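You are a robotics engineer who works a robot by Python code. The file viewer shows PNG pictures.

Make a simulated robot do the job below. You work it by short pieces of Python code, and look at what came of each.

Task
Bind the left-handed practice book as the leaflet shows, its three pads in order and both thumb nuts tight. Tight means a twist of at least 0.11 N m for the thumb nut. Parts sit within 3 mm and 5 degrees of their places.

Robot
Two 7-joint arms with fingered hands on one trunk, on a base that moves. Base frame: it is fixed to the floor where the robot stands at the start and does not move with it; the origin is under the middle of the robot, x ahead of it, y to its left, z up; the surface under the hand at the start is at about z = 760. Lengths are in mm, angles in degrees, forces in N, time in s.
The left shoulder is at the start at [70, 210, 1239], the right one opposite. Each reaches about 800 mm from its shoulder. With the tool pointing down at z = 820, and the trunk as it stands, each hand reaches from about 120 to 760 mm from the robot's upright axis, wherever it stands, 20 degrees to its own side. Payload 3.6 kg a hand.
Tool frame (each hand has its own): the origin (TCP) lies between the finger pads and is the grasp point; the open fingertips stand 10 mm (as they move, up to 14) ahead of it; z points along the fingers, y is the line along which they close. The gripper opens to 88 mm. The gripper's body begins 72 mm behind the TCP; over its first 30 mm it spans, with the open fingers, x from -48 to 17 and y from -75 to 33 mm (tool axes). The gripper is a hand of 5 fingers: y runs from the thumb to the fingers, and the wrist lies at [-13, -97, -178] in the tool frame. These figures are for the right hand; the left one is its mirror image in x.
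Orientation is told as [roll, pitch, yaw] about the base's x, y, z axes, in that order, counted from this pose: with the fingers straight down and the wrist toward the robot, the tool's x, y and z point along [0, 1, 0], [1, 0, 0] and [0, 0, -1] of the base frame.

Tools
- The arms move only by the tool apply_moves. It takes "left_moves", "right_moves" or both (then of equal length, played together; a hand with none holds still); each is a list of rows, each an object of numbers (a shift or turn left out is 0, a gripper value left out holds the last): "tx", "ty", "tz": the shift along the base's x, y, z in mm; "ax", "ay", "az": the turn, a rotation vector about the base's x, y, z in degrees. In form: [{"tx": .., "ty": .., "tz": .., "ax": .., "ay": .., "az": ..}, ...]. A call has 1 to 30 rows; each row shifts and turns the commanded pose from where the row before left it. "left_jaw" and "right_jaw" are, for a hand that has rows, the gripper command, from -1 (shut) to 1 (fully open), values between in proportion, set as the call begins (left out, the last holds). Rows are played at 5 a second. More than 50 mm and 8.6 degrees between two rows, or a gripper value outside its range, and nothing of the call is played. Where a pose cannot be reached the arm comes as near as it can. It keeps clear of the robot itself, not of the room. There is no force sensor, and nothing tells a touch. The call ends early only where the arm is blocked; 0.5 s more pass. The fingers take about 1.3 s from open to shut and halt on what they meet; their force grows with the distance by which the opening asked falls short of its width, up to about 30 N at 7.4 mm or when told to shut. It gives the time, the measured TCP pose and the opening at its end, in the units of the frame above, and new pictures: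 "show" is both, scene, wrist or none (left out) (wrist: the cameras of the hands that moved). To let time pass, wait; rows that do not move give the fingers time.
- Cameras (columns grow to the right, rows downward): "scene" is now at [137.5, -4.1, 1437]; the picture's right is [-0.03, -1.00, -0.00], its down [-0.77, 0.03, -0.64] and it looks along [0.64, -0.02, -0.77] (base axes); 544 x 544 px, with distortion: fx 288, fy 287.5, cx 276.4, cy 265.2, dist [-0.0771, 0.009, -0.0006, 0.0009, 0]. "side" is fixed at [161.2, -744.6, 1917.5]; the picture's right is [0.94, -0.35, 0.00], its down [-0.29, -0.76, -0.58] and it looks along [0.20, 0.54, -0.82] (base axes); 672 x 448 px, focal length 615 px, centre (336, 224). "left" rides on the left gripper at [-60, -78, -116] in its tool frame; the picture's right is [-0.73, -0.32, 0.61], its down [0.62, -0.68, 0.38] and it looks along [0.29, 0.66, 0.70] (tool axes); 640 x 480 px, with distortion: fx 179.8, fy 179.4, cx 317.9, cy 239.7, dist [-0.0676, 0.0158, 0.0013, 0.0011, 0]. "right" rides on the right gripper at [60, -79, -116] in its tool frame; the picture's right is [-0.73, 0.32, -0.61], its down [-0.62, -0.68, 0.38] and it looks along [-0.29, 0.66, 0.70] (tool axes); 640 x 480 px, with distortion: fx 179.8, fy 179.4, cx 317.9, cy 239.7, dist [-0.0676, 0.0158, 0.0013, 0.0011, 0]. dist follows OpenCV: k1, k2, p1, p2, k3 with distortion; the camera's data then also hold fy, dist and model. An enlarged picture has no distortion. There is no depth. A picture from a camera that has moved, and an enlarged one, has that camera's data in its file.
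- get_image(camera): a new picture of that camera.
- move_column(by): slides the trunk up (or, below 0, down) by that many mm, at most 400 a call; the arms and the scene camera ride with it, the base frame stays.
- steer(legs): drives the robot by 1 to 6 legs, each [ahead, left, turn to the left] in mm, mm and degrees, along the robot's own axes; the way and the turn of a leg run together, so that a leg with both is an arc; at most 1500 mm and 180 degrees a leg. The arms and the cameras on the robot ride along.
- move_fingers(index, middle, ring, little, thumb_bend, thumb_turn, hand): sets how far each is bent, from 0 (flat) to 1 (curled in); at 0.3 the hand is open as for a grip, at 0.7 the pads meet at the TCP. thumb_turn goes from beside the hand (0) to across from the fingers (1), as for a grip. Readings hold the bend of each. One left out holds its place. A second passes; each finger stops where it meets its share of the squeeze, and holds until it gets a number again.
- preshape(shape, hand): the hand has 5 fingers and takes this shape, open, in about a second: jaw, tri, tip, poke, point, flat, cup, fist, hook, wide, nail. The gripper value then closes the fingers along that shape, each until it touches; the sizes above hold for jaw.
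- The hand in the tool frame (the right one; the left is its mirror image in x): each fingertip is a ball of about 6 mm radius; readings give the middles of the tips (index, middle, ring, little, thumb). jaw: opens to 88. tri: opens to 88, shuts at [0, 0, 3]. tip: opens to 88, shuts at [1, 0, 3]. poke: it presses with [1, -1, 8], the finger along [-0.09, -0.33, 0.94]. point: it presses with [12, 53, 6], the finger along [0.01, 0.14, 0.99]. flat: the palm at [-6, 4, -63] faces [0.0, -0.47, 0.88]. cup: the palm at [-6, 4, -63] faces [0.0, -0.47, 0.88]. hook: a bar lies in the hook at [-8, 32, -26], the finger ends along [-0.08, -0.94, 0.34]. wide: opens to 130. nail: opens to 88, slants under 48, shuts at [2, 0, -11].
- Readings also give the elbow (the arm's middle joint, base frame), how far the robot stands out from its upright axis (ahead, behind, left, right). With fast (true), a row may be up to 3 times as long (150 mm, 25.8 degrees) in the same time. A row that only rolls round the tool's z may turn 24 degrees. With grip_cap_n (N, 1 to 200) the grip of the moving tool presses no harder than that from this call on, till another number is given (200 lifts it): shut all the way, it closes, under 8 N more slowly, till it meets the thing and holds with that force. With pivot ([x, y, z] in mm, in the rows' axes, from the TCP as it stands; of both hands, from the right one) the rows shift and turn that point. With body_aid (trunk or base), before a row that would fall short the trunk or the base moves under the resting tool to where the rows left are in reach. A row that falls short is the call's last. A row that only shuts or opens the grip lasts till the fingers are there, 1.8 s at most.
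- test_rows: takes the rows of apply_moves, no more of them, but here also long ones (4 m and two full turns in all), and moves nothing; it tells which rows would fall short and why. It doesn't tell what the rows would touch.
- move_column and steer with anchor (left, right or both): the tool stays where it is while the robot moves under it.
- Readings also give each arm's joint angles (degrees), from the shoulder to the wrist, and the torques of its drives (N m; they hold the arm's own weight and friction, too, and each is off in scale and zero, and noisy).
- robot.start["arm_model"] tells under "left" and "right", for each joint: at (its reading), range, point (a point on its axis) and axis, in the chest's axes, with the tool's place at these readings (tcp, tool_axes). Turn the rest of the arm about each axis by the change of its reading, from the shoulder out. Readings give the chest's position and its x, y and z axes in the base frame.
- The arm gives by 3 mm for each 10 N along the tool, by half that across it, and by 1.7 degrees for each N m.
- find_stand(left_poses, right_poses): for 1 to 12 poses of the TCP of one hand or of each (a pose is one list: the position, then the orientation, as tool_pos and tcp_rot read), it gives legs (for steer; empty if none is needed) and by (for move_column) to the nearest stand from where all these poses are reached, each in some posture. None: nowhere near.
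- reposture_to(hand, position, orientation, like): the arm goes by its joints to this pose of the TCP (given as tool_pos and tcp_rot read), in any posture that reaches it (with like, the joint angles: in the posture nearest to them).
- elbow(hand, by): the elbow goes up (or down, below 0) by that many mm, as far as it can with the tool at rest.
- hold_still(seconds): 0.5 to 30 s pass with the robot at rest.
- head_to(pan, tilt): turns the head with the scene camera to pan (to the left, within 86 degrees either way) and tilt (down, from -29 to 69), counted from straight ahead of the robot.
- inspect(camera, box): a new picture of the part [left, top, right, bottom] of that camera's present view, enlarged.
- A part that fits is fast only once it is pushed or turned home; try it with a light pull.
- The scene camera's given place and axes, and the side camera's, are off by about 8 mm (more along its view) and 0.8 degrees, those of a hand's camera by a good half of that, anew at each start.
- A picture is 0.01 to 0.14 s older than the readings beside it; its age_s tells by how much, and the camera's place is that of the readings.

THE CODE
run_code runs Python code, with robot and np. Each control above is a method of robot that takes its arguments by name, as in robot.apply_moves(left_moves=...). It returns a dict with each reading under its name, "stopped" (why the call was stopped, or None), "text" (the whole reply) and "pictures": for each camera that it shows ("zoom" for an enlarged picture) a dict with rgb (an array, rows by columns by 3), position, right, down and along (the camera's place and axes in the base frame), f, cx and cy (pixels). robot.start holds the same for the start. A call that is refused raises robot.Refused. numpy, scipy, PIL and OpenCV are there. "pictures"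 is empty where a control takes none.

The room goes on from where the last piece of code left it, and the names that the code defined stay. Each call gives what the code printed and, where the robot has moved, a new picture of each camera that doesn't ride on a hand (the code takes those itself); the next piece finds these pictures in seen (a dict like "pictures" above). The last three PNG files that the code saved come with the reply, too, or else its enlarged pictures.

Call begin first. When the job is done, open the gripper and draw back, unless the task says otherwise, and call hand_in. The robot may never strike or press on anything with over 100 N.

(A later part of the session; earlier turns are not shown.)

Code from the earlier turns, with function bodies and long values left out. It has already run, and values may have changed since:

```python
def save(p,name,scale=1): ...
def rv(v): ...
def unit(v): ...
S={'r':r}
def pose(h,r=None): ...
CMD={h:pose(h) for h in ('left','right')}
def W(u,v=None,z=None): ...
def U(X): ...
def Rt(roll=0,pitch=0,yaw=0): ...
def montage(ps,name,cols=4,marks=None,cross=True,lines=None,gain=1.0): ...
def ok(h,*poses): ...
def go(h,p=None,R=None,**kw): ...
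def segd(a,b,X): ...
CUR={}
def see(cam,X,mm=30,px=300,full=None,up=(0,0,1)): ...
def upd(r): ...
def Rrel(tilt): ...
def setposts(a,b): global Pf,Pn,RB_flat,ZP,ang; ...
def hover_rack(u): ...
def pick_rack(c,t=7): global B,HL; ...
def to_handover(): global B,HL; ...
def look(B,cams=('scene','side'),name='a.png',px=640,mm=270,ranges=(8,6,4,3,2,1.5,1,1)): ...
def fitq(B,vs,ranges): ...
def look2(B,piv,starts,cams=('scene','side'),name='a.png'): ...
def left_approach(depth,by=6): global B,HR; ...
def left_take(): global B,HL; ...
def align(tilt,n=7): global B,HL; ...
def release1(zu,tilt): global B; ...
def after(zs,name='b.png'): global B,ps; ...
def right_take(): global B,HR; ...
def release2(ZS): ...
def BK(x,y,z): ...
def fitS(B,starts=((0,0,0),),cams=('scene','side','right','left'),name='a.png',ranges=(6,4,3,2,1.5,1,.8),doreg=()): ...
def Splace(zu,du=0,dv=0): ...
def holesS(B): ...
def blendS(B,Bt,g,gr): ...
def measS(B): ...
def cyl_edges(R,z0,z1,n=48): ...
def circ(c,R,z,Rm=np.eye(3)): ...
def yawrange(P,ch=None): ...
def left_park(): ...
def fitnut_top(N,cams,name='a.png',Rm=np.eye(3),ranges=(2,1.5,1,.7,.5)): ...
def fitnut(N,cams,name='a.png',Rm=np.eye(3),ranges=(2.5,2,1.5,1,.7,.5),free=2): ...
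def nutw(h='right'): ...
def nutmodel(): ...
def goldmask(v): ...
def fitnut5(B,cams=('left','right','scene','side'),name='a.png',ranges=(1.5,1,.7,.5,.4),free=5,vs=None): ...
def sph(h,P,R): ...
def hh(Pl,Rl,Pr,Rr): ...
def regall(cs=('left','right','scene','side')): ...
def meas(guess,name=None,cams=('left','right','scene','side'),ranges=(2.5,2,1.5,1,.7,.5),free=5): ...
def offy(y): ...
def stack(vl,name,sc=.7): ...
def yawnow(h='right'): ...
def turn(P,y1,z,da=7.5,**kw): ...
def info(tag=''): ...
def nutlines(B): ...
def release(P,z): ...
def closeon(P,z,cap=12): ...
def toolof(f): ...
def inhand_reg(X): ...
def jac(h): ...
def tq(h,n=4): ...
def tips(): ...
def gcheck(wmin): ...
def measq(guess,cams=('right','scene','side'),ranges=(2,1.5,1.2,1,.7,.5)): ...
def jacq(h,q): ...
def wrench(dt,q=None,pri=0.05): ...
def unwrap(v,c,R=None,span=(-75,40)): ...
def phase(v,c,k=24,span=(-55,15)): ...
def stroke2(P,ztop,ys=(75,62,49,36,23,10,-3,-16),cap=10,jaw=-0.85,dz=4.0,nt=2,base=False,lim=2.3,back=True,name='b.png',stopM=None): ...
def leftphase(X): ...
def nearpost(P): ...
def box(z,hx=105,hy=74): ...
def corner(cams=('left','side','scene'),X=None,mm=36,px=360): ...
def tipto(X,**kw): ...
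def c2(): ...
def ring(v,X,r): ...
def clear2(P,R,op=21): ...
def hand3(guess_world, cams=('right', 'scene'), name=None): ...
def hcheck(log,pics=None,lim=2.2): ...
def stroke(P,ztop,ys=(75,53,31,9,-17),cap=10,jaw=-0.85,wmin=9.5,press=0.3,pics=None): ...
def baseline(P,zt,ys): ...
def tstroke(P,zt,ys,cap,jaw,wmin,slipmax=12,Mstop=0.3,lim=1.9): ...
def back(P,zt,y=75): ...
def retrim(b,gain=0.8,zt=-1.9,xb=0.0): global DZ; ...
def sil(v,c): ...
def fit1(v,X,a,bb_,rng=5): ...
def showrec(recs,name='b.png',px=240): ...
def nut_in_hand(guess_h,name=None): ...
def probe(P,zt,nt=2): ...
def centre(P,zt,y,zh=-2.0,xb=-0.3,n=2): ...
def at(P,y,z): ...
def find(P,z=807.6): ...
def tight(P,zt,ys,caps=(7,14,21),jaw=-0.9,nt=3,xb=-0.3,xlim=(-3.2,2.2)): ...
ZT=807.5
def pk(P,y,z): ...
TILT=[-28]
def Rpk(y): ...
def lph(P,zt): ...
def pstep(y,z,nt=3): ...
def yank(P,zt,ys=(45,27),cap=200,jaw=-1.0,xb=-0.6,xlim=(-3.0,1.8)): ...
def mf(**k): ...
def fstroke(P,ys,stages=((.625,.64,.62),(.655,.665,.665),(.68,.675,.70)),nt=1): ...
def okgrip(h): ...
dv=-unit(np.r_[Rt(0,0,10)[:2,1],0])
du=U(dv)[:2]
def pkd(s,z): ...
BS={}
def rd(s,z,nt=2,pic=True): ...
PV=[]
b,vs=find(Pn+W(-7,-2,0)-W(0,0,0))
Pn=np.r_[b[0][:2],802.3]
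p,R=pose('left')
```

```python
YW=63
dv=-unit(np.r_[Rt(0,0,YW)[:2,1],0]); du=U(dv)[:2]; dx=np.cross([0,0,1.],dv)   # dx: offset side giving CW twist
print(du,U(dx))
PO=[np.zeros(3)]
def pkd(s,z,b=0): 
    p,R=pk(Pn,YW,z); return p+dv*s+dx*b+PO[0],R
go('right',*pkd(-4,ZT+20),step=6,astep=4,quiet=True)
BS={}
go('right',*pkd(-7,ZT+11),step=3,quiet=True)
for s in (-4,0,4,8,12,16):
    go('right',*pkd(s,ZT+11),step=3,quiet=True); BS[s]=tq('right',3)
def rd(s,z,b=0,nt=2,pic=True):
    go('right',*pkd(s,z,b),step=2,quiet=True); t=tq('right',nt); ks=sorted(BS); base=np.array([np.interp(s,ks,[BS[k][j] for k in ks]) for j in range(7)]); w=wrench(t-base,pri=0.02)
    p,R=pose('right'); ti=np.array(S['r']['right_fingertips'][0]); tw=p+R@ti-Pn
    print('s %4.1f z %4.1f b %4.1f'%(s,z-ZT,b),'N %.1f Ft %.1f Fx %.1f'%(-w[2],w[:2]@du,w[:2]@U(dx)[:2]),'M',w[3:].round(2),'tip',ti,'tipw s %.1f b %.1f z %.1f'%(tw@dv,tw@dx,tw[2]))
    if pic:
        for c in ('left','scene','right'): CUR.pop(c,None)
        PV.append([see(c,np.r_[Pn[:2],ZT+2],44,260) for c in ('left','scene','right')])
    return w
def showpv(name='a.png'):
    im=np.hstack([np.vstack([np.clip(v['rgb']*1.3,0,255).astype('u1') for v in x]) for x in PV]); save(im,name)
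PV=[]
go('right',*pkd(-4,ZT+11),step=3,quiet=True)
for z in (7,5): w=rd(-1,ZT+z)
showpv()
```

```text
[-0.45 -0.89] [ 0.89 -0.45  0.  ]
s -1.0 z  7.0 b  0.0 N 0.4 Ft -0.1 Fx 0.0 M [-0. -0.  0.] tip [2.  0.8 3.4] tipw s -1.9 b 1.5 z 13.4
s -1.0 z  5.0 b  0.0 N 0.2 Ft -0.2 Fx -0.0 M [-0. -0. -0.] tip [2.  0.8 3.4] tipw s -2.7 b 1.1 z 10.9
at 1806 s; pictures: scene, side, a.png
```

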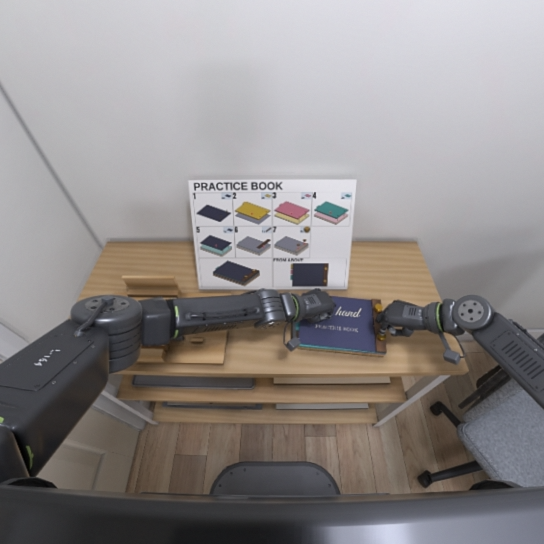

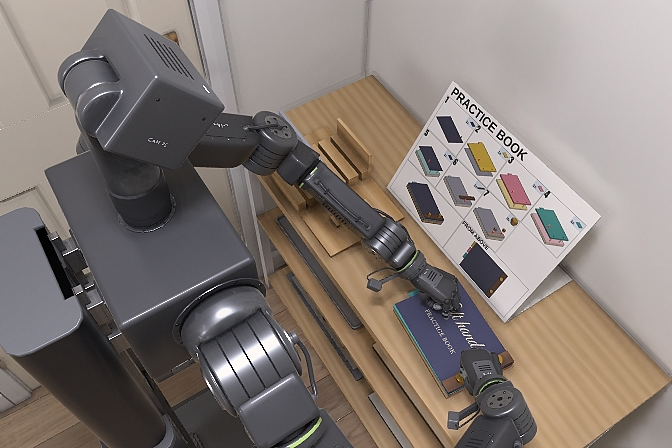

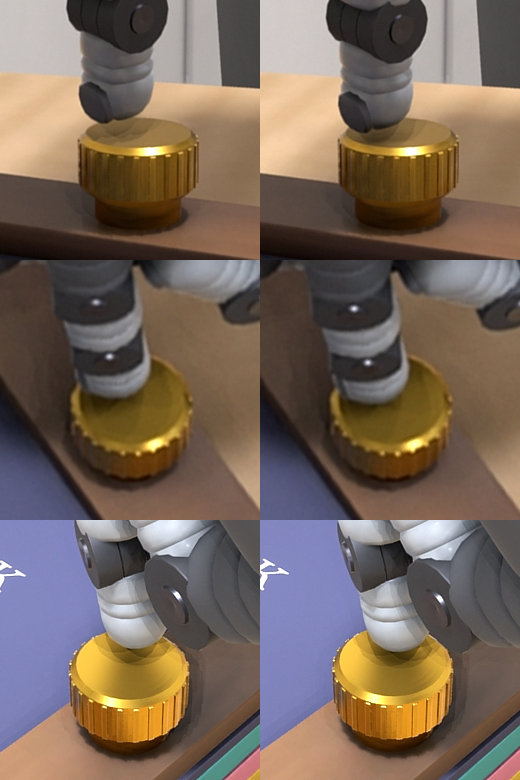

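```python
PV=[]
PO[0]=-dx*2+dv*1.0
for z in (5,2,0): w=rd(-1,ZT+z,pic=z!=5)
for s in (2,4,6,8,10): 
    w=rd(s,ZT-1)
    if w[:2]@du>16: break
go('right',*pkd(4,ZT+12),step=3,quiet=True)
showpv()
```

```text
s -1.0 z  5.0 b  0.0 N 0.3 Ft -0.4 Fx -0.0 M [-0.   -0.   -0.01] tip [2.  0.8 3.4] tipw s -0.4 b 0.0 z 11.1
s -1.0 z  2.0 b  0.0 N 6.4 Ft -0.2 Fx 0.8 M [-0.01  0.    0.02] tip [2.  0.3 3.2] tipw s -0.6 b -0.4 z 10.5
s -1.0 z  0.0 b  0.0 N 10.6 Ft -0.4 Fx 0.9 M [-0.01 -0.01  0.05] tip [ 1.5 -0.1  2. ] tipw s -0.8 b 1.9 z 9.9
s  2.0 z -1.0 b  0.0 N 12.3 Ft 5.8 Fx 0.5 M [-0.02  0.    0.07] tip [ 2.4 -4.1  0.3] tipw s 4.5 b -0.3 z 11.7
s  4.0 z -1.0 b  0.0 N 12.3 Ft 4.1 Fx 1.4 M [-0.   -0.01  0.12] tip [ 1.6 -2.8  1. ] tipw s 6.1 b 0.7 z 10.8
s  6.0 z -1.0 b  0.0 N 13.1 Ft 6.4 Fx 1.7 M [-0.02  0.01  0.09] tip [ 2.  -1.9  1. ] tipw s 6.1 b 0.3 z 11.3
s  8.0 z -1.0 b  0.0 N 11.5 Ft 5.1 Fx 0.2 M [-0.02  0.    0.08] tip [ 2.9 -5.8 -0.3] tipw s 12.9 b 1.7 z 11.4
s 10.0 z -1.0 b  0.0 N 0.4 Ft -3.4 Fx 1.0 M [-0.01 -0.   -0.04] tip [ 2.5 -4.8  1.2] tipw s 17.9 b 0.0 z 5.5
at 1822 s; pictures: scene, side, a.png
```

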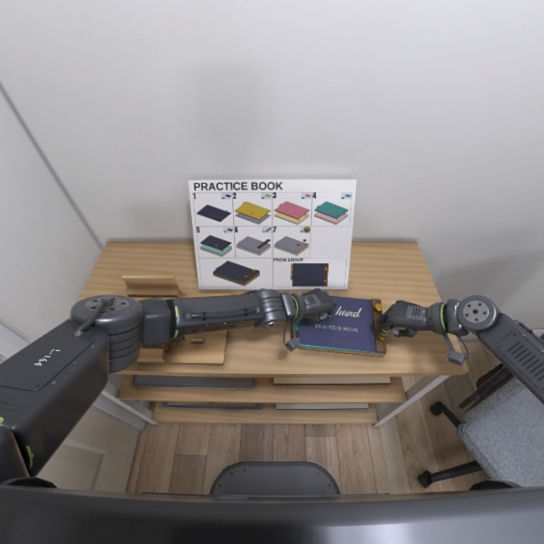

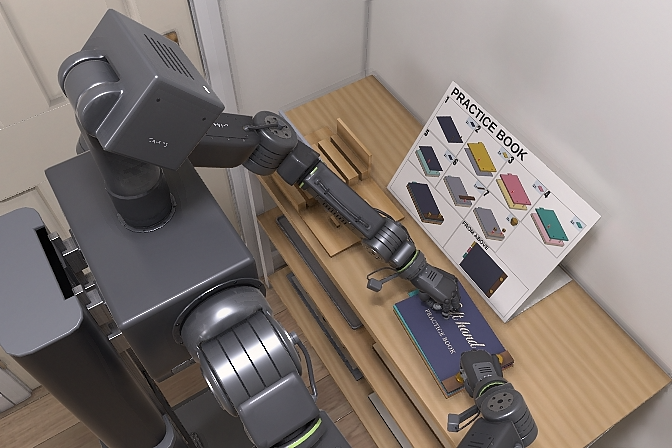

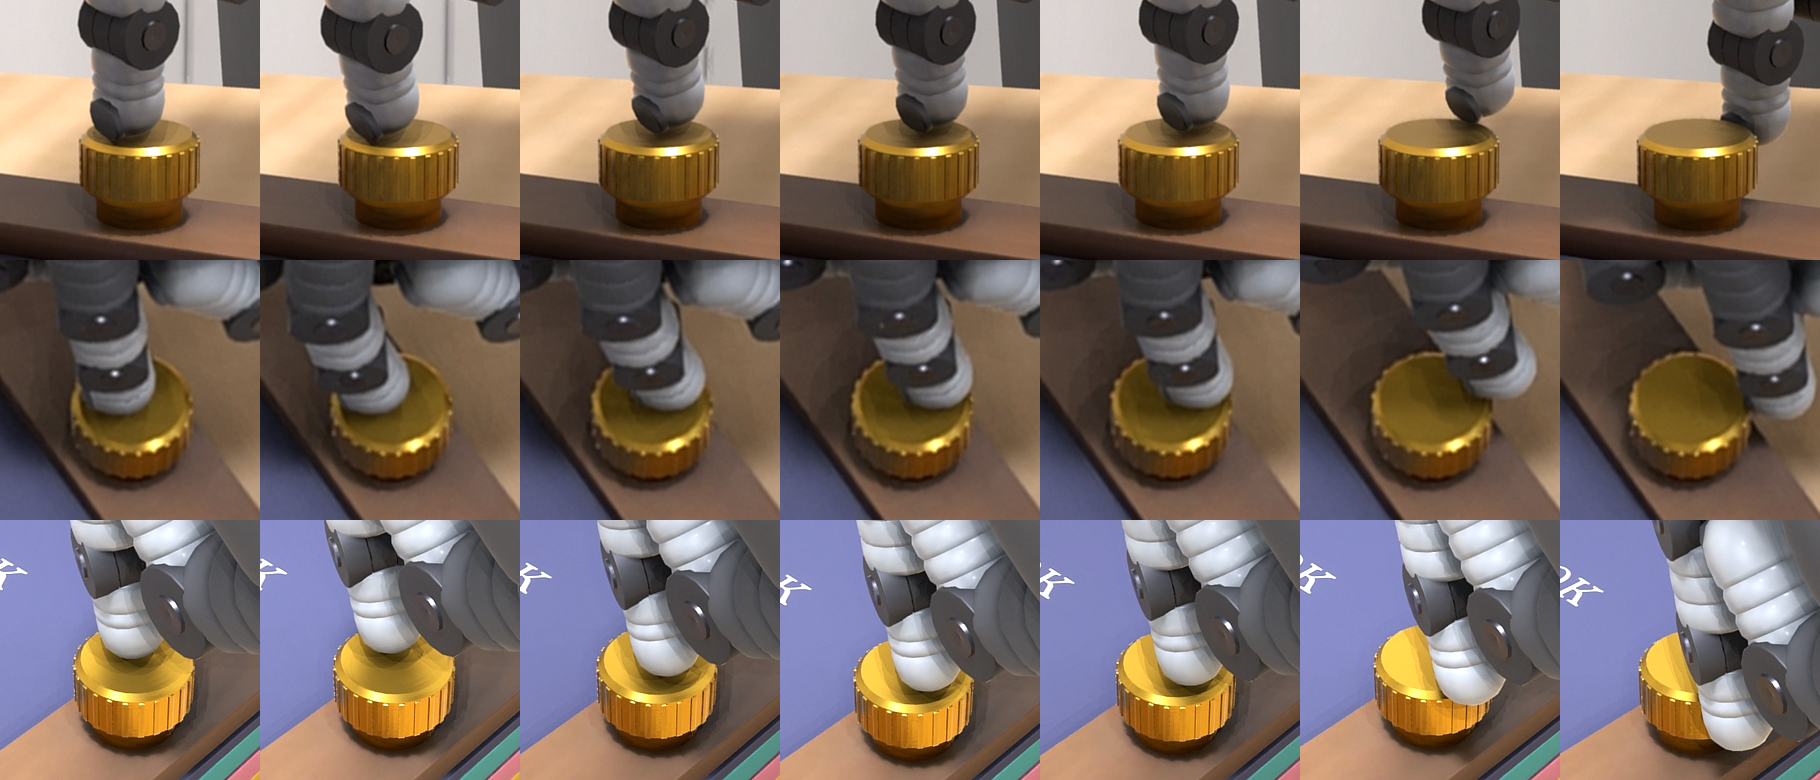

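```python
go('right',*pkd(0,ZT+18),step=4,quiet=True)
TILT[0]=-30
print(ok.__doc__)
go('right',*pkd(-4,ZT+18),step=6,astep=4)
BS={}
go('right',*pkd(-7,ZT+11),step=3,quiet=True)
for s in (-4,0,4,8,12,16):
    go('right',*pkd(s,ZT+11),step=3,quiet=True); BS[s]=tq('right',3)
PV=[]
go('right',*pkd(-4,ZT+11),step=3,quiet=True)
for z in (7,5): w=rd(-1,ZT+z)
showpv()
```

```text
None
right pos [536.0, -420.3, 829.1] rpy [-0.2, -29.9, 75.7] w 0.0 q [-2.2, 45.7, -11.7, 86.4, 116.1, -55.7, -90.6] elb [231.3, -654.8, 1021.4] t 1824.1 
s -1.0 z  7.0 b  0.0 N 0.0 Ft -0.1 Fx -0.2 M [ 0.    0.01 -0.03] tip [1.2 1.  2.7] tipw s -1.3 b 2.3 z 13.3
s -1.0 z  5.0 b  0.0 N 0.3 Ft -0.1 Fx -0.3 M [ 0.01 -0.   -0.05] tip [1.2 1.  2.7] tipw s -2.5 b 2.0 z 12.1
at 1844 s; pictures: scene, side, a.png
```

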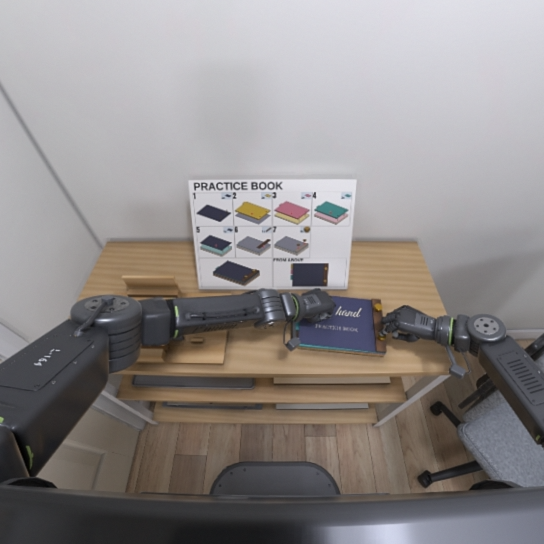

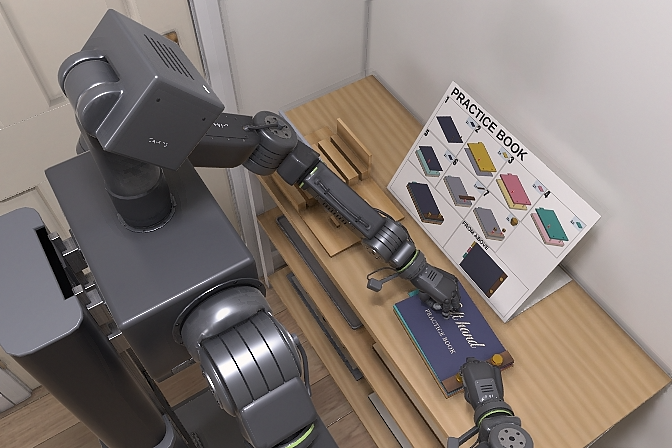

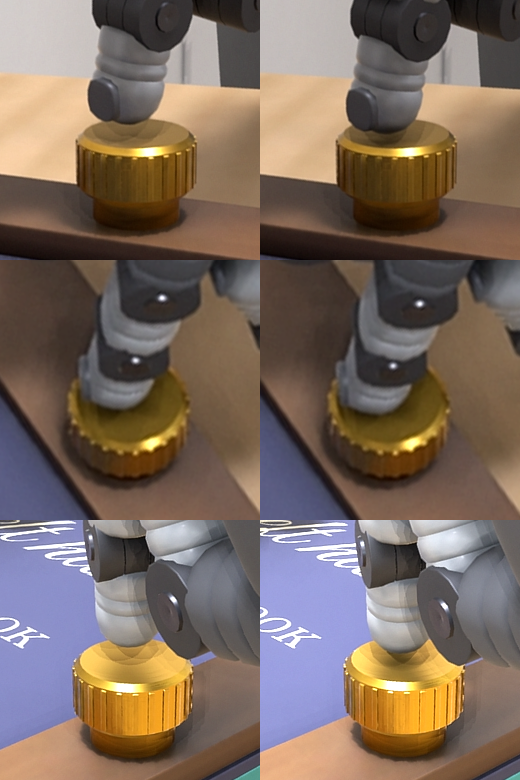

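```python
PV=[]
PO[0]=-dx*3.5+dv*1.5
for s,z in ((-1,5),(-0.5,2),(0.5,0)): w=rd(s,ZT+z,pic=z!=5)
for s in (3,5,7,9,11): 
    w=rd(s,ZT-1)
    if w[:2]@du>16 or w[2]>-3: break
go('right',*pkd(4,ZT+12),step=3,quiet=True)
showpv()
```

```text
s -1.0 z  5.0 b  0.0 N 0.4 Ft -0.5 Fx -0.1 M [ 0.    0.   -0.04] tip [1.2 1.  2.7] tipw s -1.1 b 0.5 z 11.6
s -0.5 z  2.0 b  0.0 N 3.8 Ft -0.0 Fx 0.8 M [-0.    0.01 -0.02] tip [1.2 1.  2.7] tipw s -1.1 b 0.5 z 10.3
s  0.5 z  0.0 b  0.0 N 6.8 Ft 0.3 Fx 1.1 M [-0.01  0.02  0.08] tip [1.5 0.3 2. ] tipw s -0.1 b -1.0 z 10.4
s  3.0 z -1.0 b  0.0 N 7.6 Ft 0.9 Fx 2.1 M [-0.    0.    0.07] tip [0.6 2.9 2.6] tipw s 0.0 b 0.3 z 9.0
s  5.0 z -1.0 b  0.0 N 7.0 Ft 2.0 Fx 0.9 M [ 0.    0.   -0.03] tip [1.7 3.8 3.9] tipw s 1.0 b -0.6 z 8.4
s  7.0 z -1.0 b  0.0 N 7.3 Ft 3.6 Fx 0.4 M [ 0.   -0.    0.01] tip [0.7 2.2 2.5] tipw s 4.0 b -0.4 z 9.1
s  9.0 z -1.0 b  0.0 N 6.8 Ft 3.3 Fx 0.5 M [-0.    0.01  0.01] tip [0.7 2.2 2.5] tipw s 6.3 b 0.9 z 9.1
s 11.0 z -1.0 b  0.0 N 6.1 Ft 3.1 Fx 0.4 M [-0.    0.    0.11] tip [0.7 2.2 2.5] tipw s 8.0 b 1.4 z 9.6
at 1860 s; pictures: scene, side, a.png
```

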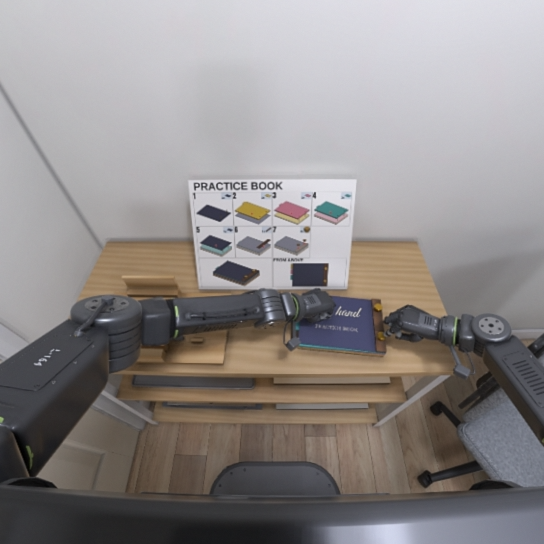

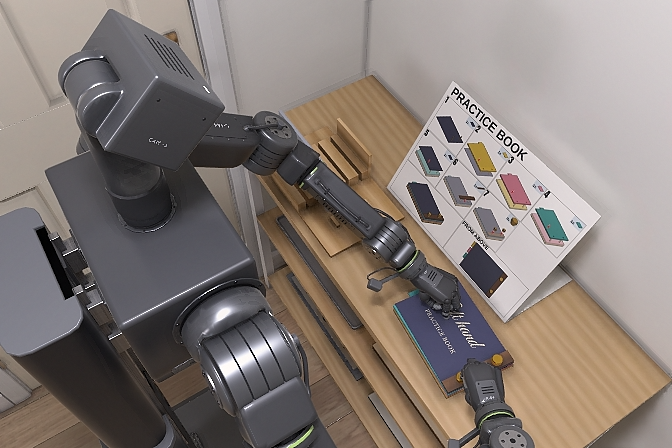

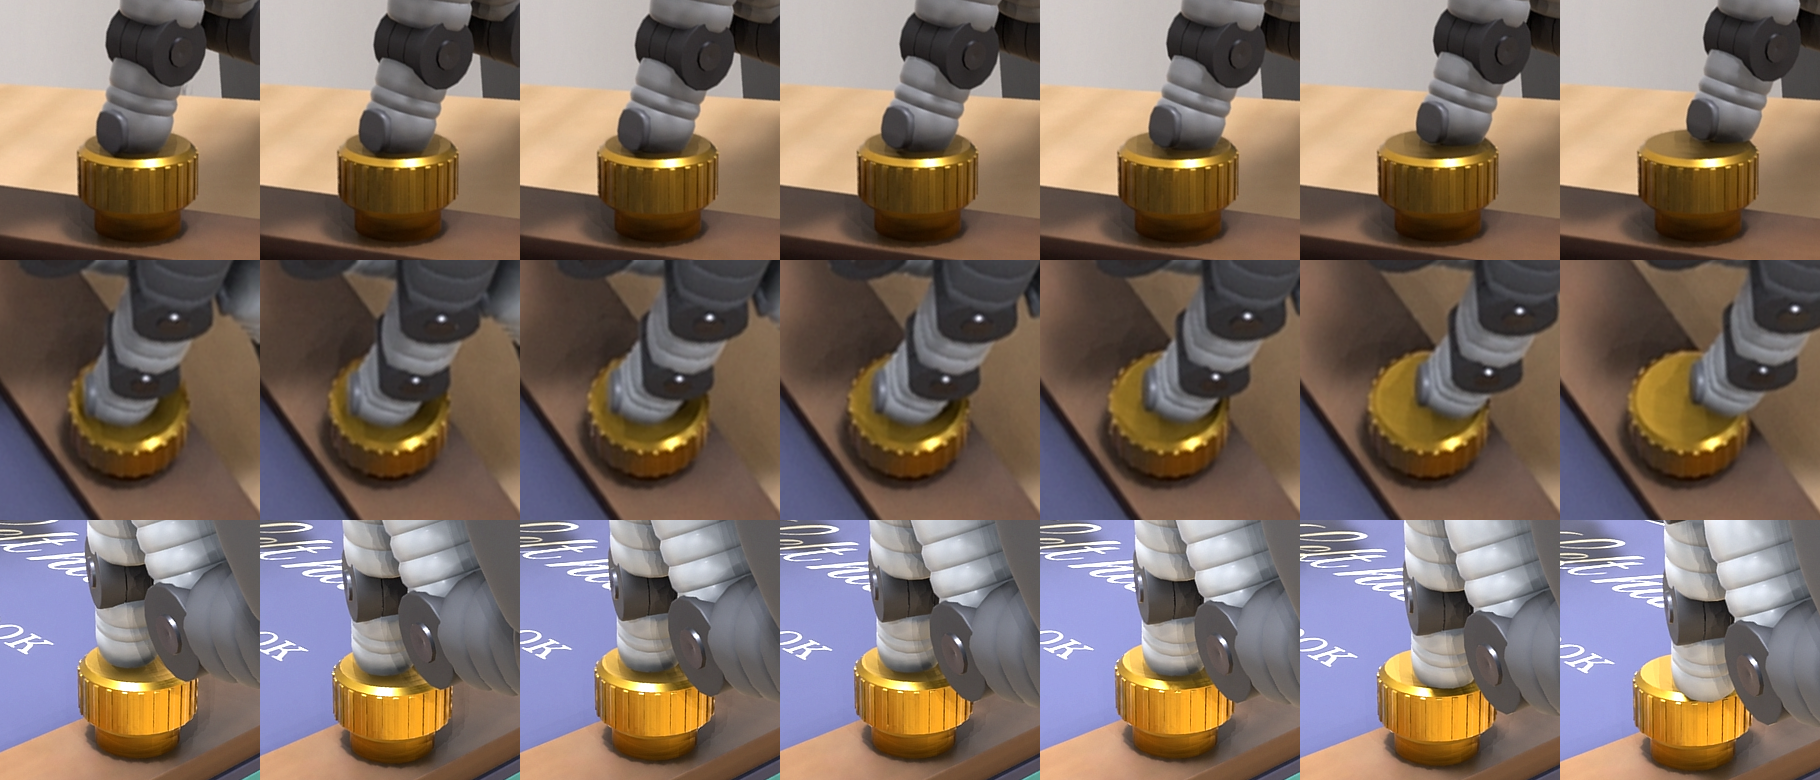

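```python
go('right',*pkd(0,ZT+40),step=8,quiet=True)
TILT[0]=-10
go('right',*pkd(0,ZT+40),step=8,astep=5)
r=upd(robot.preshape(shape='fist',hand='right')); print(r['right_fingertips'],r['right_bend'])
go('right',*pkd(0,ZT+10),step=8,astep=5)
upd(robot.hold_still(seconds=0.5))
regall(('right','scene'))
X=np.r_[Pn[:2],ZT+20]
for c in ('left','side'): CUR.pop(c,None)
montage([see('left',X,90,600),see('right',X,90,600),see('scene',X,90,600)],'a.png',gain=1.4)
```

```text
right pos [534.7, -424.0, 851.5] rpy [-0.1, -9.8, 75.4] w 0.0 q [6.3, 57.9, -24.3, 100.6, 94.1, -50.2, -58.7] elb [261.9, -686.1, 1070.0] t 1862.9 
[[5.4, -5.3, -45.4], [-7.6, -6.3, -42.1], [-21.0, -7.8, -49.4], [-30.9, -9.7, -51.6], [17.4, 17.6, -17.2]] [0.97, 0.96, 0.97, 0.96, 0.89, 0.63]
right pos [534.1, -423.4, 820.7] rpy [-0.1, -9.8, 75.4] w 0.0 q [5.7, 54.7, -25.5, 96.1, 93.9, -49.3, -63.4] elb [259.6, -672.0, 1051.9] t 1865.9
at 1866 s; pictures: scene, side, a.png
```

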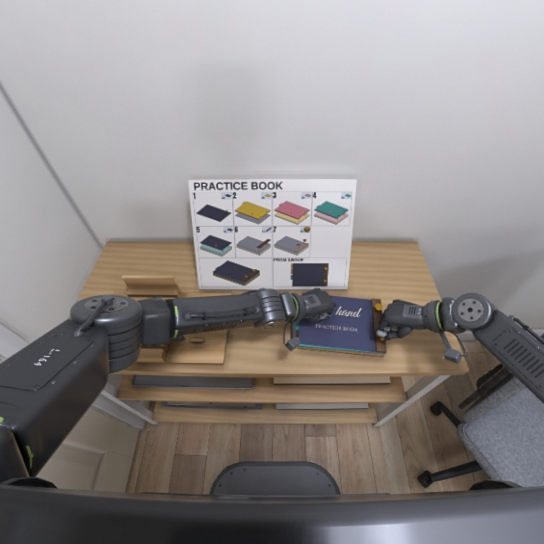

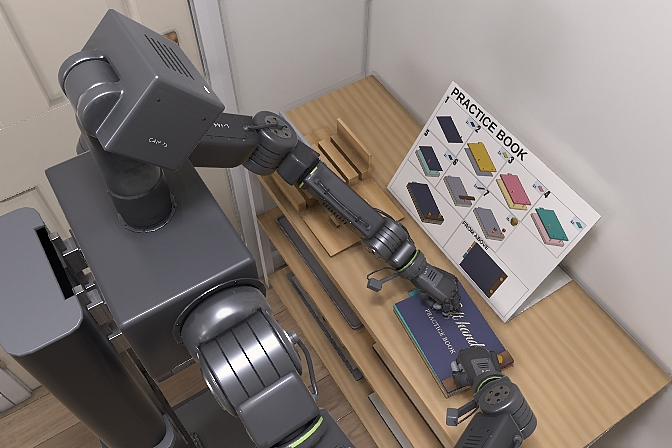

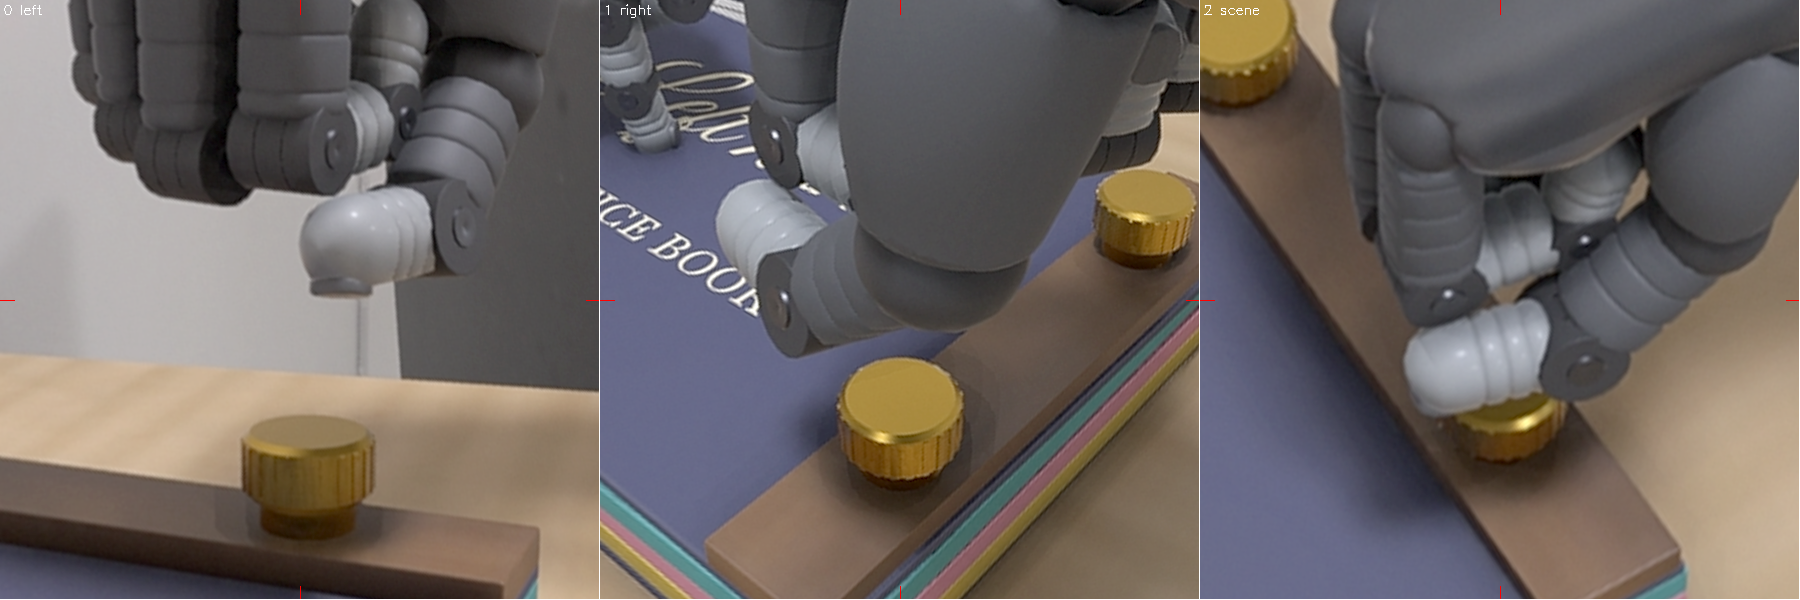

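```python
go('right',*pkd(0,ZT+28),step=8,quiet=True)
r=upd(robot.move_fingers(hand='right',thumb_turn=0.0,thumb_bend=0.3)); print(r['right_fingertips'],r['right_bend'])
TILT[0]=5
go('right',*pkd(0,ZT+20),step=8,astep=5)
upd(robot.hold_still(seconds=0.5))
regall(('right','scene'))
X=np.r_[Pn[:2],ZT+35]
for c in ('left','side'): CUR.pop(c,None)
VV=[see('left',X,120,600),see('right',X,120,600),see('scene',X,120,600)]
montage(VV,'a.png',gain=1.4)
```

```text
[[5.9, -4.3, -48.0], [-7.9, -6.0, -47.3], [-20.9, -8.1, -51.6], [-31.7, -8.3, -56.1], [73.7, -42.2, -28.8]] [1.0, 1.0, 1.0, 1.0, 0.33, 0.35]
right pos [535.0, -422.4, 832.0] rpy [0.0, 4.7, 75.5] w 75.6 q [15.7, 55.4, -33.7, 101.3, 75.5, -58.7, -42.6] elb [291.1, -672.2, 1064.6] t 1870.1
at 1871 s; pictures: scene, side, a.png
```

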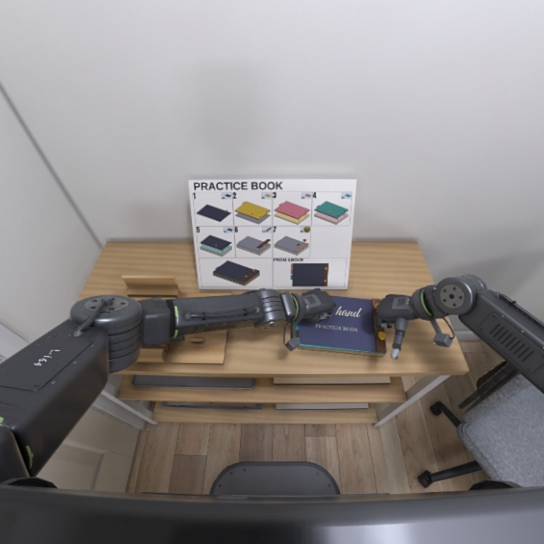

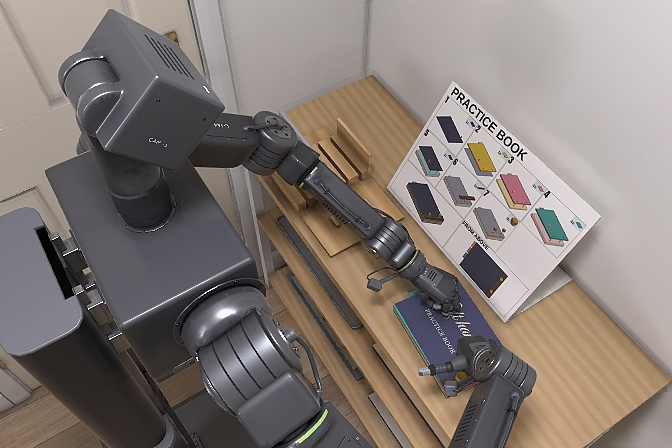

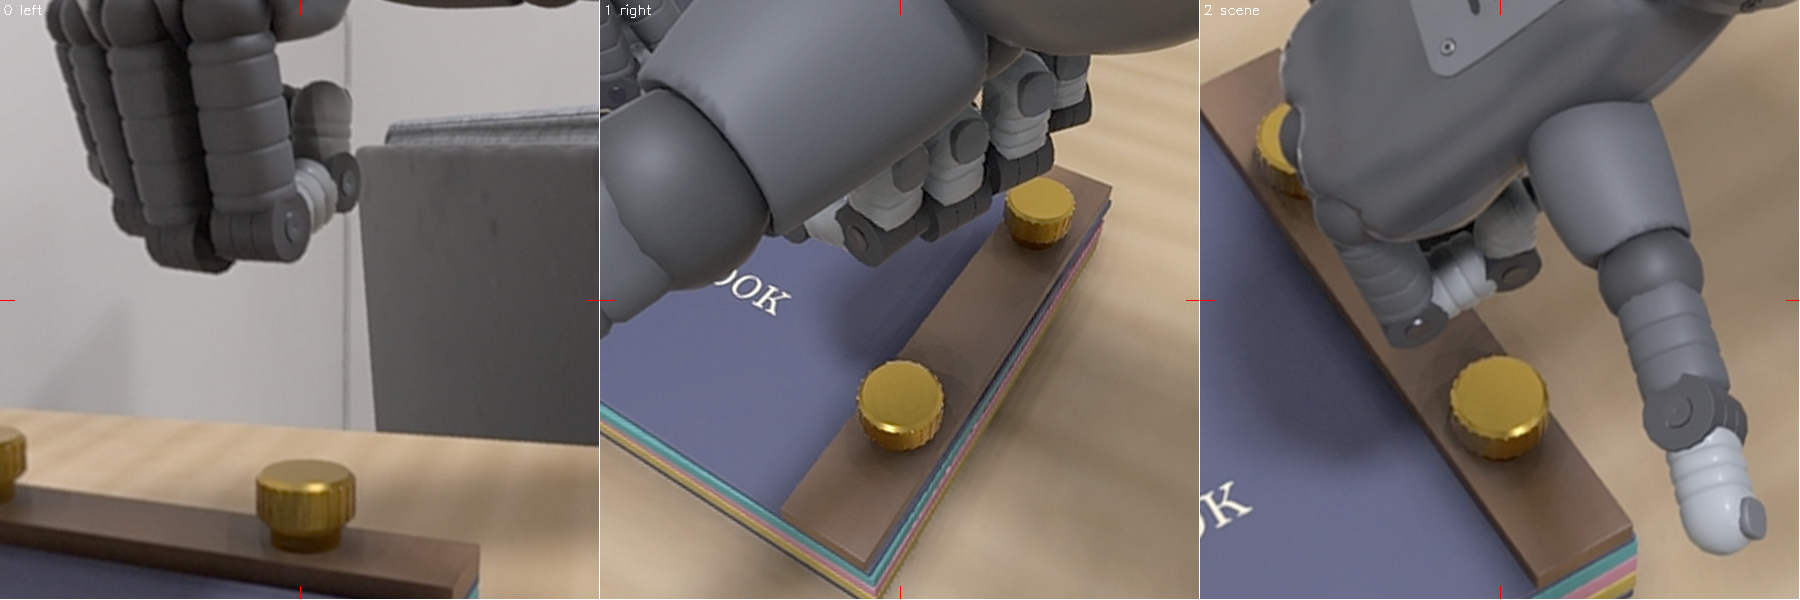

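```python
def rayv(v,uv):
    d=v['along']+v['right']*(uv[0]-v['cx'])/v['f']+v['down']*(uv[1]-v['cy'])/v['f']; return np.array(v['position']),unit(d)
def tri2(vs,uvs):
    A=np.zeros((3,3)); b=np.zeros(3)
    for v,uv in zip(vs,uvs):
        o,d=rayv(v,uv); M=np.eye(3)-np.outer(d,d); A+=M; b+=M@o
    X=np.linalg.solve(A,b); return X,[np.linalg.norm(np.cross(X-rayv(v,uv)[0],rayv(v,uv)[1])).round(1) for v,uv in zip(vs,uvs)]
Kb,e=tri2([VV[0],VV[2]],[(291,227),(216,326)]); Nt,e2=tri2([VV[0],VV[2]],[(306,473),(299,398)])
print(U(Kb),e,U(Nt),e2)
Rc=CMD['right'][1]; K=Kb-(Nt-np.r_[Pn[:2],ZT])-Rc[:,0]*8.0
KT=Rc.T@(K-CMD['right'][0]); print('knuckle centre rel cmd',KT,'rel pose',pose('right')[1].T@(K-pose('right')[0]),'s %.1f b %.1f z %.1f'%((K-Pn)@dv,(K-Pn)@dx,K[2]-ZT))
KOFF=K-CMD['right'][0]
```

```text
[ 434.28 -497.12  859.01] [np.float64(0.7), np.float64(0.7)] [ 436.77 -519.54  807.31] [np.float64(0.4), np.float64(0.4)]
knuckle centre rel cmd [  7.36  16.04 -36.14] rel pose [  5.41  16.94 -28.89] s -18.8 b -4.4 z 51.7
at 1871 s; pictures: none, as the robot has not moved
```

```python
RK=CMD['right'][1].copy()
def kn(s,b,z): return np.r_[Pn[:2],ZT+z]+dv*s+dx*b-KOFF,RK
go('right',*kn(-10,7,30),step=8,quiet=True); go('right',*kn(-10,7,14),step=4,quiet=True)
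BS={}
for s in (-6,0,6,12,18):
    go('right',*kn(s,7,13),step=3,quiet=True); BS[s]=tq('right',3)
def fresh():
    for c in ('left','scene','right','side'): CUR.pop(c,None)
def kd(s,b,z,nt=2,pic=True,step=2):
    go('right',*kn(s,b,z),step=step,quiet=True); t=tq('right',nt); ks=sorted(BS); base=np.array([np.interp(s,ks,[BS[k][j] for k in ks]) for j in range(7)])
    dt=t-base; J=jacq('right',S['r']['right_joint angles']); p,R=pose('right'); rc=(R@np.array([5.4,17,-29.])-[0,0,7])/1000
    Jc=J[:3]+np.cross(J[3:].T,rc).T; F=np.linalg.lstsq(Jc.T/SG2[:,None],dt/SG2,rcond=None)[0]; kw=p+R@np.array([5.4,17,-29.])-np.r_[Pn[:2],ZT]
    s_='s %4.1f b %4.1f z %5.1f N %4.1f Ft %4.1f Fx %4.1f'%(s,b,z,-F[2],F@dv,F@dx)+' | knuckle s %.1f b %.1f z %.1f'%(kw@dv,kw@dx,kw[2])
    if pic:
        fresh(); X=np.r_[Pn[:2],ZT+2]; vs=[see(c,X,44,260) for c in ('left','scene','right')]; PV.append(vs)
        (ph,sg_),v,bl=lph(Pn,ZT); s_+=' | ph %.1f (%.1f) nut %s'%(ph,sg_,U(bl[0]-np.r_[Pn[:2],ZT]).round(1))
    print(s_); return np.array([-F[2],F@dv,F@dx])
SG2=np.array([.6,.7,.5,.4,.15,.15,.15])
go('right',*kn(-6,7,13),step=4,quiet=True)
PV=[]
for z in (11,8.5): F=kd(-3,7,z)
showpv()
```

```text
s -3.0 b  7.0 z  11.0 N  0.1 Ft -0.1 Fx  0.0 | knuckle s -3.5 b 7.9 z 11.5 | ph 9.6 (0.7) nut [-1.  -0.1 -0.4]
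s -3.0 b  7.0 z   8.5 N  0.3 Ft -0.2 Fx  0.0 | knuckle s -3.6 b 8.0 z 9.4 | ph 9.7 (0.7) nut [-1.  -0.1 -0.4]
at 1890 s; pictures: scene, side, a.png
```

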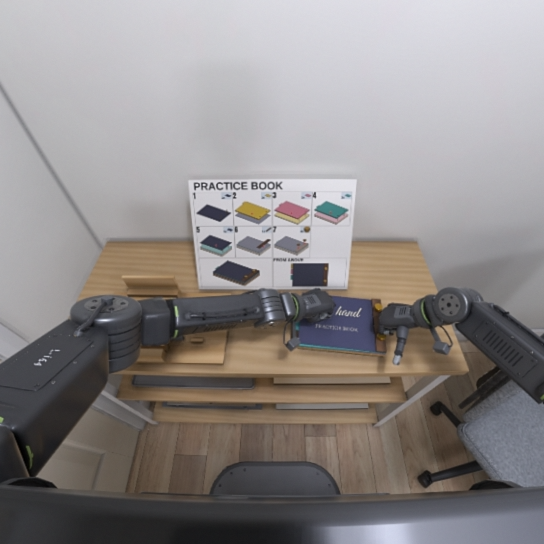

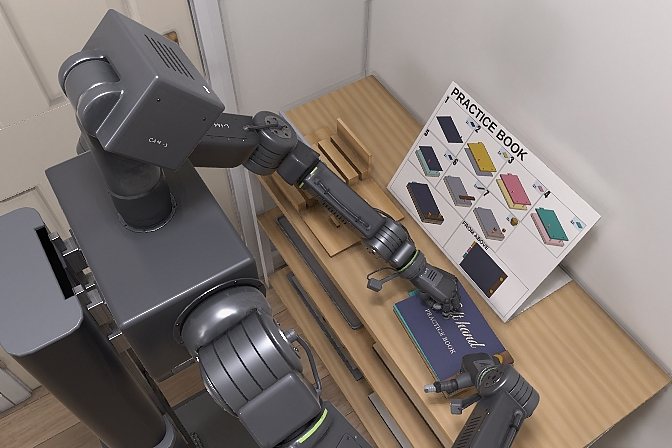

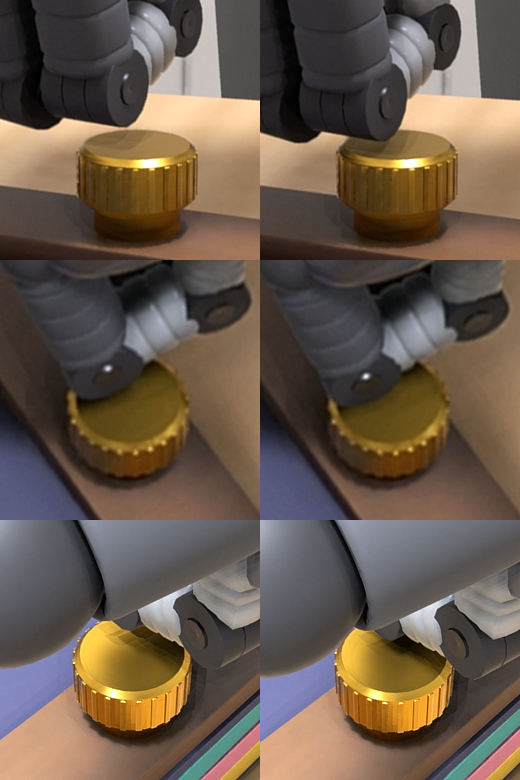

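```python
PV=[]
for b_ in (6.5,13.5):
    go('right',*kn(-3,b_,10),step=3,quiet=True); go('right',*kn(0,b_,9),step=3,quiet=True)
    for z in (7,6,5,4,3,2):
        F=kd(0,b_,z,nt=2,pic=False)
        if F[0]>4.5: break
    F=kd(0,b_,z,nt=1)
    go('right',*kn(0,b_,11),step=3,quiet=True)
showpv()
```

```text
s  0.0 b  6.5 z   7.0 N  0.2 Ft  0.0 Fx -0.1 | knuckle s -1.1 b 7.6 z 6.2
s  0.0 b  6.5 z   6.0 N  2.5 Ft  0.5 Fx  0.6 | knuckle s -1.6 b 6.9 z 7.1
s  0.0 b  6.5 z   5.0 N  3.9 Ft -0.4 Fx  0.6 | knuckle s -1.9 b 6.8 z 6.9
s  0.0 b  6.5 z   4.0 N  5.4 Ft  1.4 Fx -0.5 | knuckle s -1.7 b 6.7 z 6.9
s  0.0 b  6.5 z   4.0 N  5.1 Ft  1.5 Fx -0.6 | knuckle s -1.7 b 6.7 z 6.9 | ph 9.6 (0.7) nut [-1.  -0.1 -0.3]
s  0.0 b 13.5 z   7.0 N  0.3 Ft -0.0 Fx -0.1 | knuckle s 0.4 b 15.0 z 7.3
s  0.0 b 13.5 z   6.0 N  0.4 Ft -0.1 Fx -0.5 | knuckle s -1.7 b 14.0 z 6.4
s  0.0 b 13.5 z   5.0 N  2.8 Ft -0.6 Fx -0.1 | knuckle s -2.3 b 14.3 z 5.9
s  0.0 b 13.5 z   4.0 N  5.2 Ft  0.8 Fx -0.7 | knuckle s -0.2 b 14.2 z 6.0
s  0.0 b 13.5 z   4.0 N  4.7 Ft  1.3 Fx -0.9 | knuckle s -0.2 b 14.2 z 6.0 | ph 10.0 (0.7) nut [-1.  -0.1 -0.4]
at 1908 s; pictures: scene, side, a.png
```

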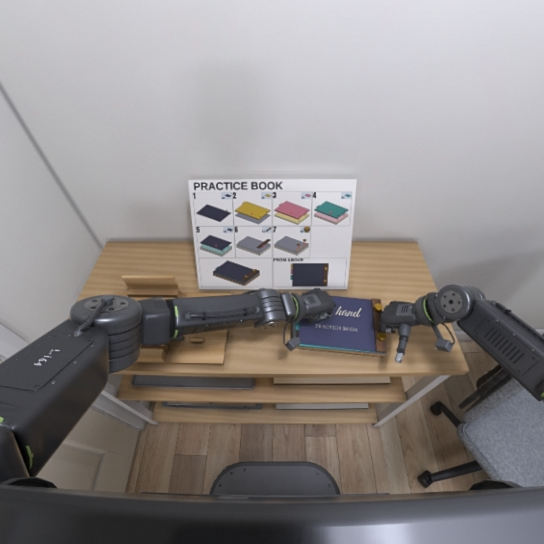

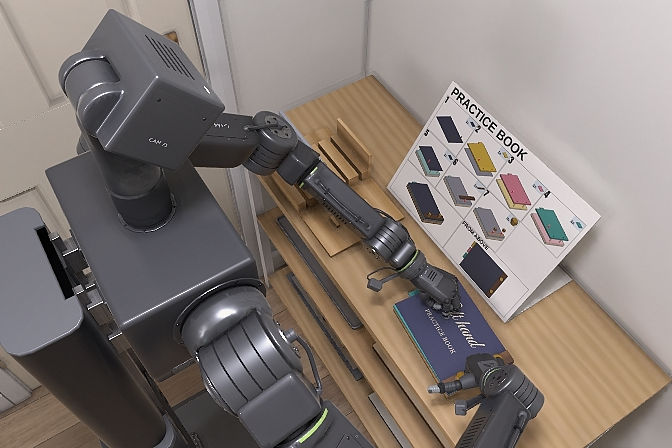

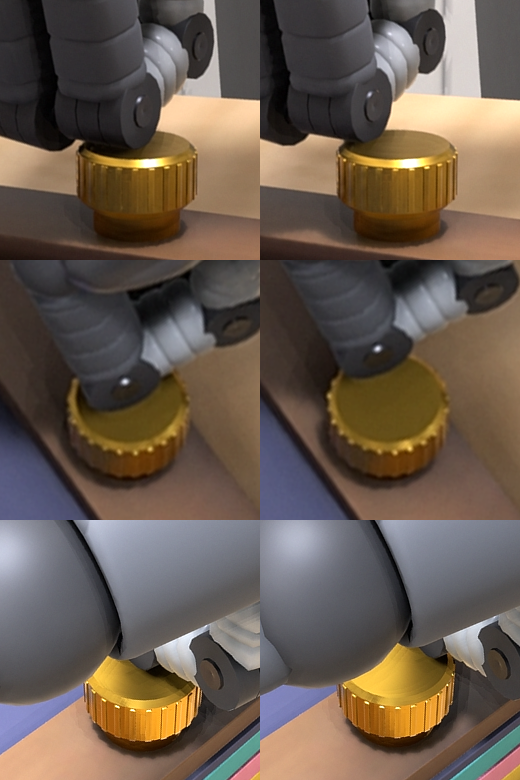

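```python
Rr=rv(-dv*6); go('right',*kn(-6,7,14),step=3,quiet=True)
RK=Rr@RK; KOFF=Rr@(KOFF-np.array([0,0,6.])-(W(-3,1,0)-W(0,0,0)))+np.array([0,0,6.])+(W(-3,1,0)-W(0,0,0))
go('right',*kn(-10,7,14),step=3,astep=3,quiet=True)
BS={}
for s in (-6,0,6,12,18):
    go('right',*kn(s,7,13),step=3,quiet=True); BS[s]=tq('right',3)
go('right',*kn(-5,7,12),step=4,quiet=True)
PV=[]
for z in (8,4,0,-4):
    F=kd(-1,7,z)
    if F[0]>35: break
showpv()
```

```text
s -1.0 b  7.0 z   8.0 N  0.2 Ft -0.2 Fx -0.2 | knuckle s -0.9 b 7.2 z 8.3 | ph 9.6 (0.7) nut [-0.9 -0.1 -0.4]
s -1.0 b  7.0 z   4.0 N  6.5 Ft -0.1 Fx  0.9 | knuckle s -2.0 b 7.3 z 7.1 | ph 9.4 (0.7) nut [-1.  -0.1 -0.4]
s -1.0 b  7.0 z   0.0 N 15.6 Ft  0.1 Fx  1.8 | knuckle s -2.2 b 7.4 z 7.0 | ph 9.7 (0.7) nut [-0.9 -0.1 -0.4]
s -1.0 b  7.0 z  -4.0 N 22.4 Ft  0.0 Fx  3.4 | knuckle s -3.8 b 7.1 z 5.9 | ph 9.7 (0.7) nut [-0.8 -0.1 -0.4]
at 1932 s; pictures: scene, side, a.png
```

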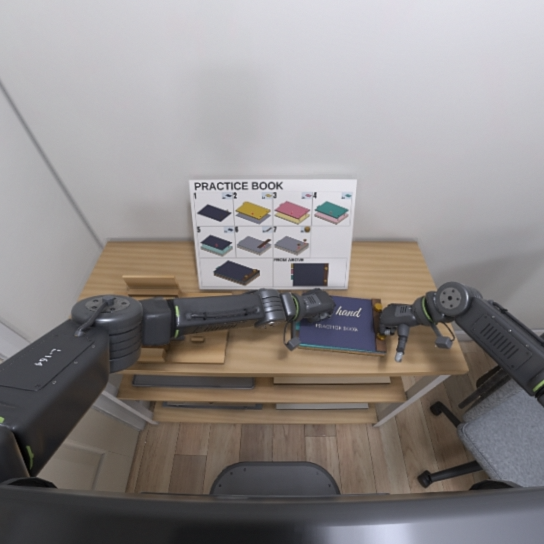

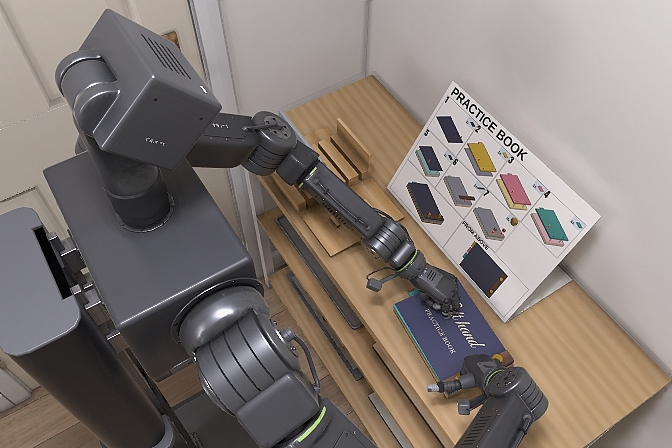

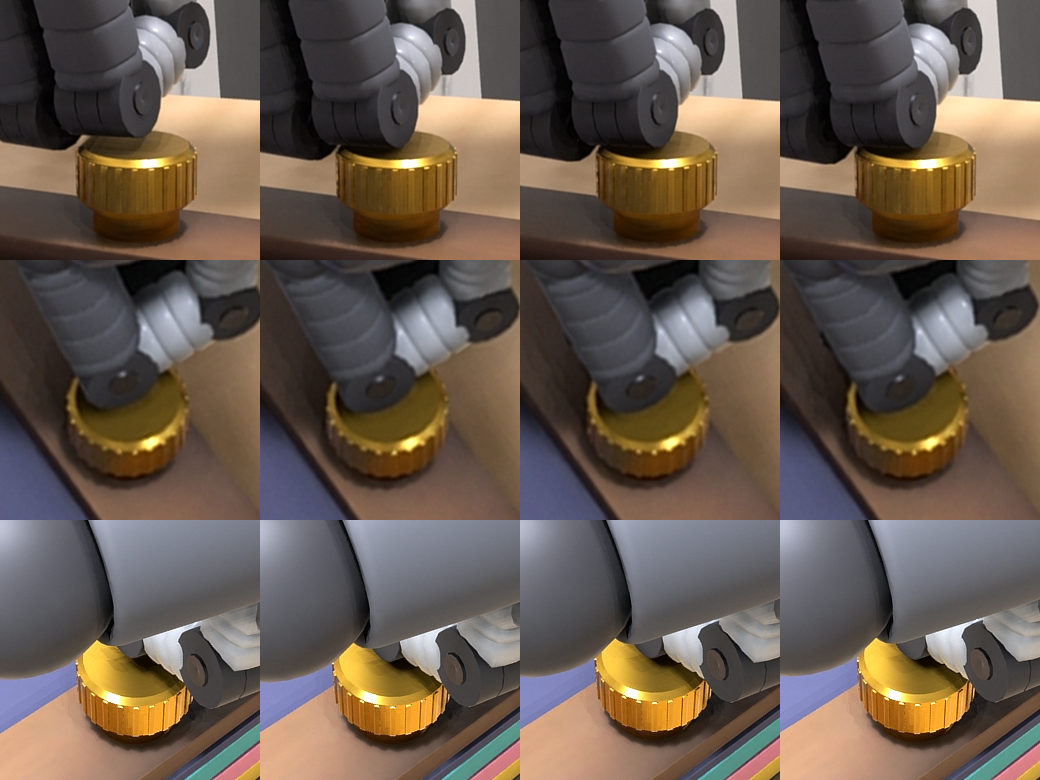

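```python
PV=[]
for z in (-8,-12):
    F=kd(-1,6.8,z,pic=z==-12)
for s in (1,3,4.5,6,7.5):
    F=kd(s,6.8,-12,step=1)
    if F[0]<25: break
showpv()
```

```text
s -1.0 b  6.8 z  -8.0 N 30.8 Ft  0.3 Fx  2.3 | knuckle s -4.5 b 7.0 z 4.9
s -1.0 b  6.8 z -12.0 N 39.3 Ft  0.7 Fx  3.4 | knuckle s -4.7 b 6.4 z 4.5 | ph 10.1 (0.7) nut [-0.5 -0.2  0.1]
s  1.0 b  6.8 z -12.0 N 39.4 Ft  3.8 Fx  3.0 | knuckle s -3.9 b 6.6 z 4.7 | ph 10.2 (0.7) nut [-0.5 -0.2  0.1]
s  3.0 b  6.8 z -12.0 N 39.4 Ft  6.5 Fx  1.8 | knuckle s -3.7 b 7.1 z 6.2 | ph 10.3 (0.7) nut [-0.6 -0.2  0.2]
s  4.5 b  6.8 z -12.0 N 39.5 Ft  6.8 Fx  1.9 | knuckle s -2.2 b 7.8 z 5.4 | ph 10.1 (0.7) nut [-0.8 -0.3  0.2]
s  6.0 b  6.8 z -12.0 N 38.4 Ft  8.4 Fx  1.8 | knuckle s -1.0 b 8.2 z 6.2 | ph 9.9 (0.7) nut [-0.9 -0.3  0.1]
s  7.5 b  6.8 z -12.0 N 39.0 Ft  8.8 Fx -0.1 | knuckle s 0.4 b 7.9 z 6.5 | ph 10.0 (0.7) nut [-1.2 -0.4  0.2]
at 1944 s; pictures: scene, side, a.png
```

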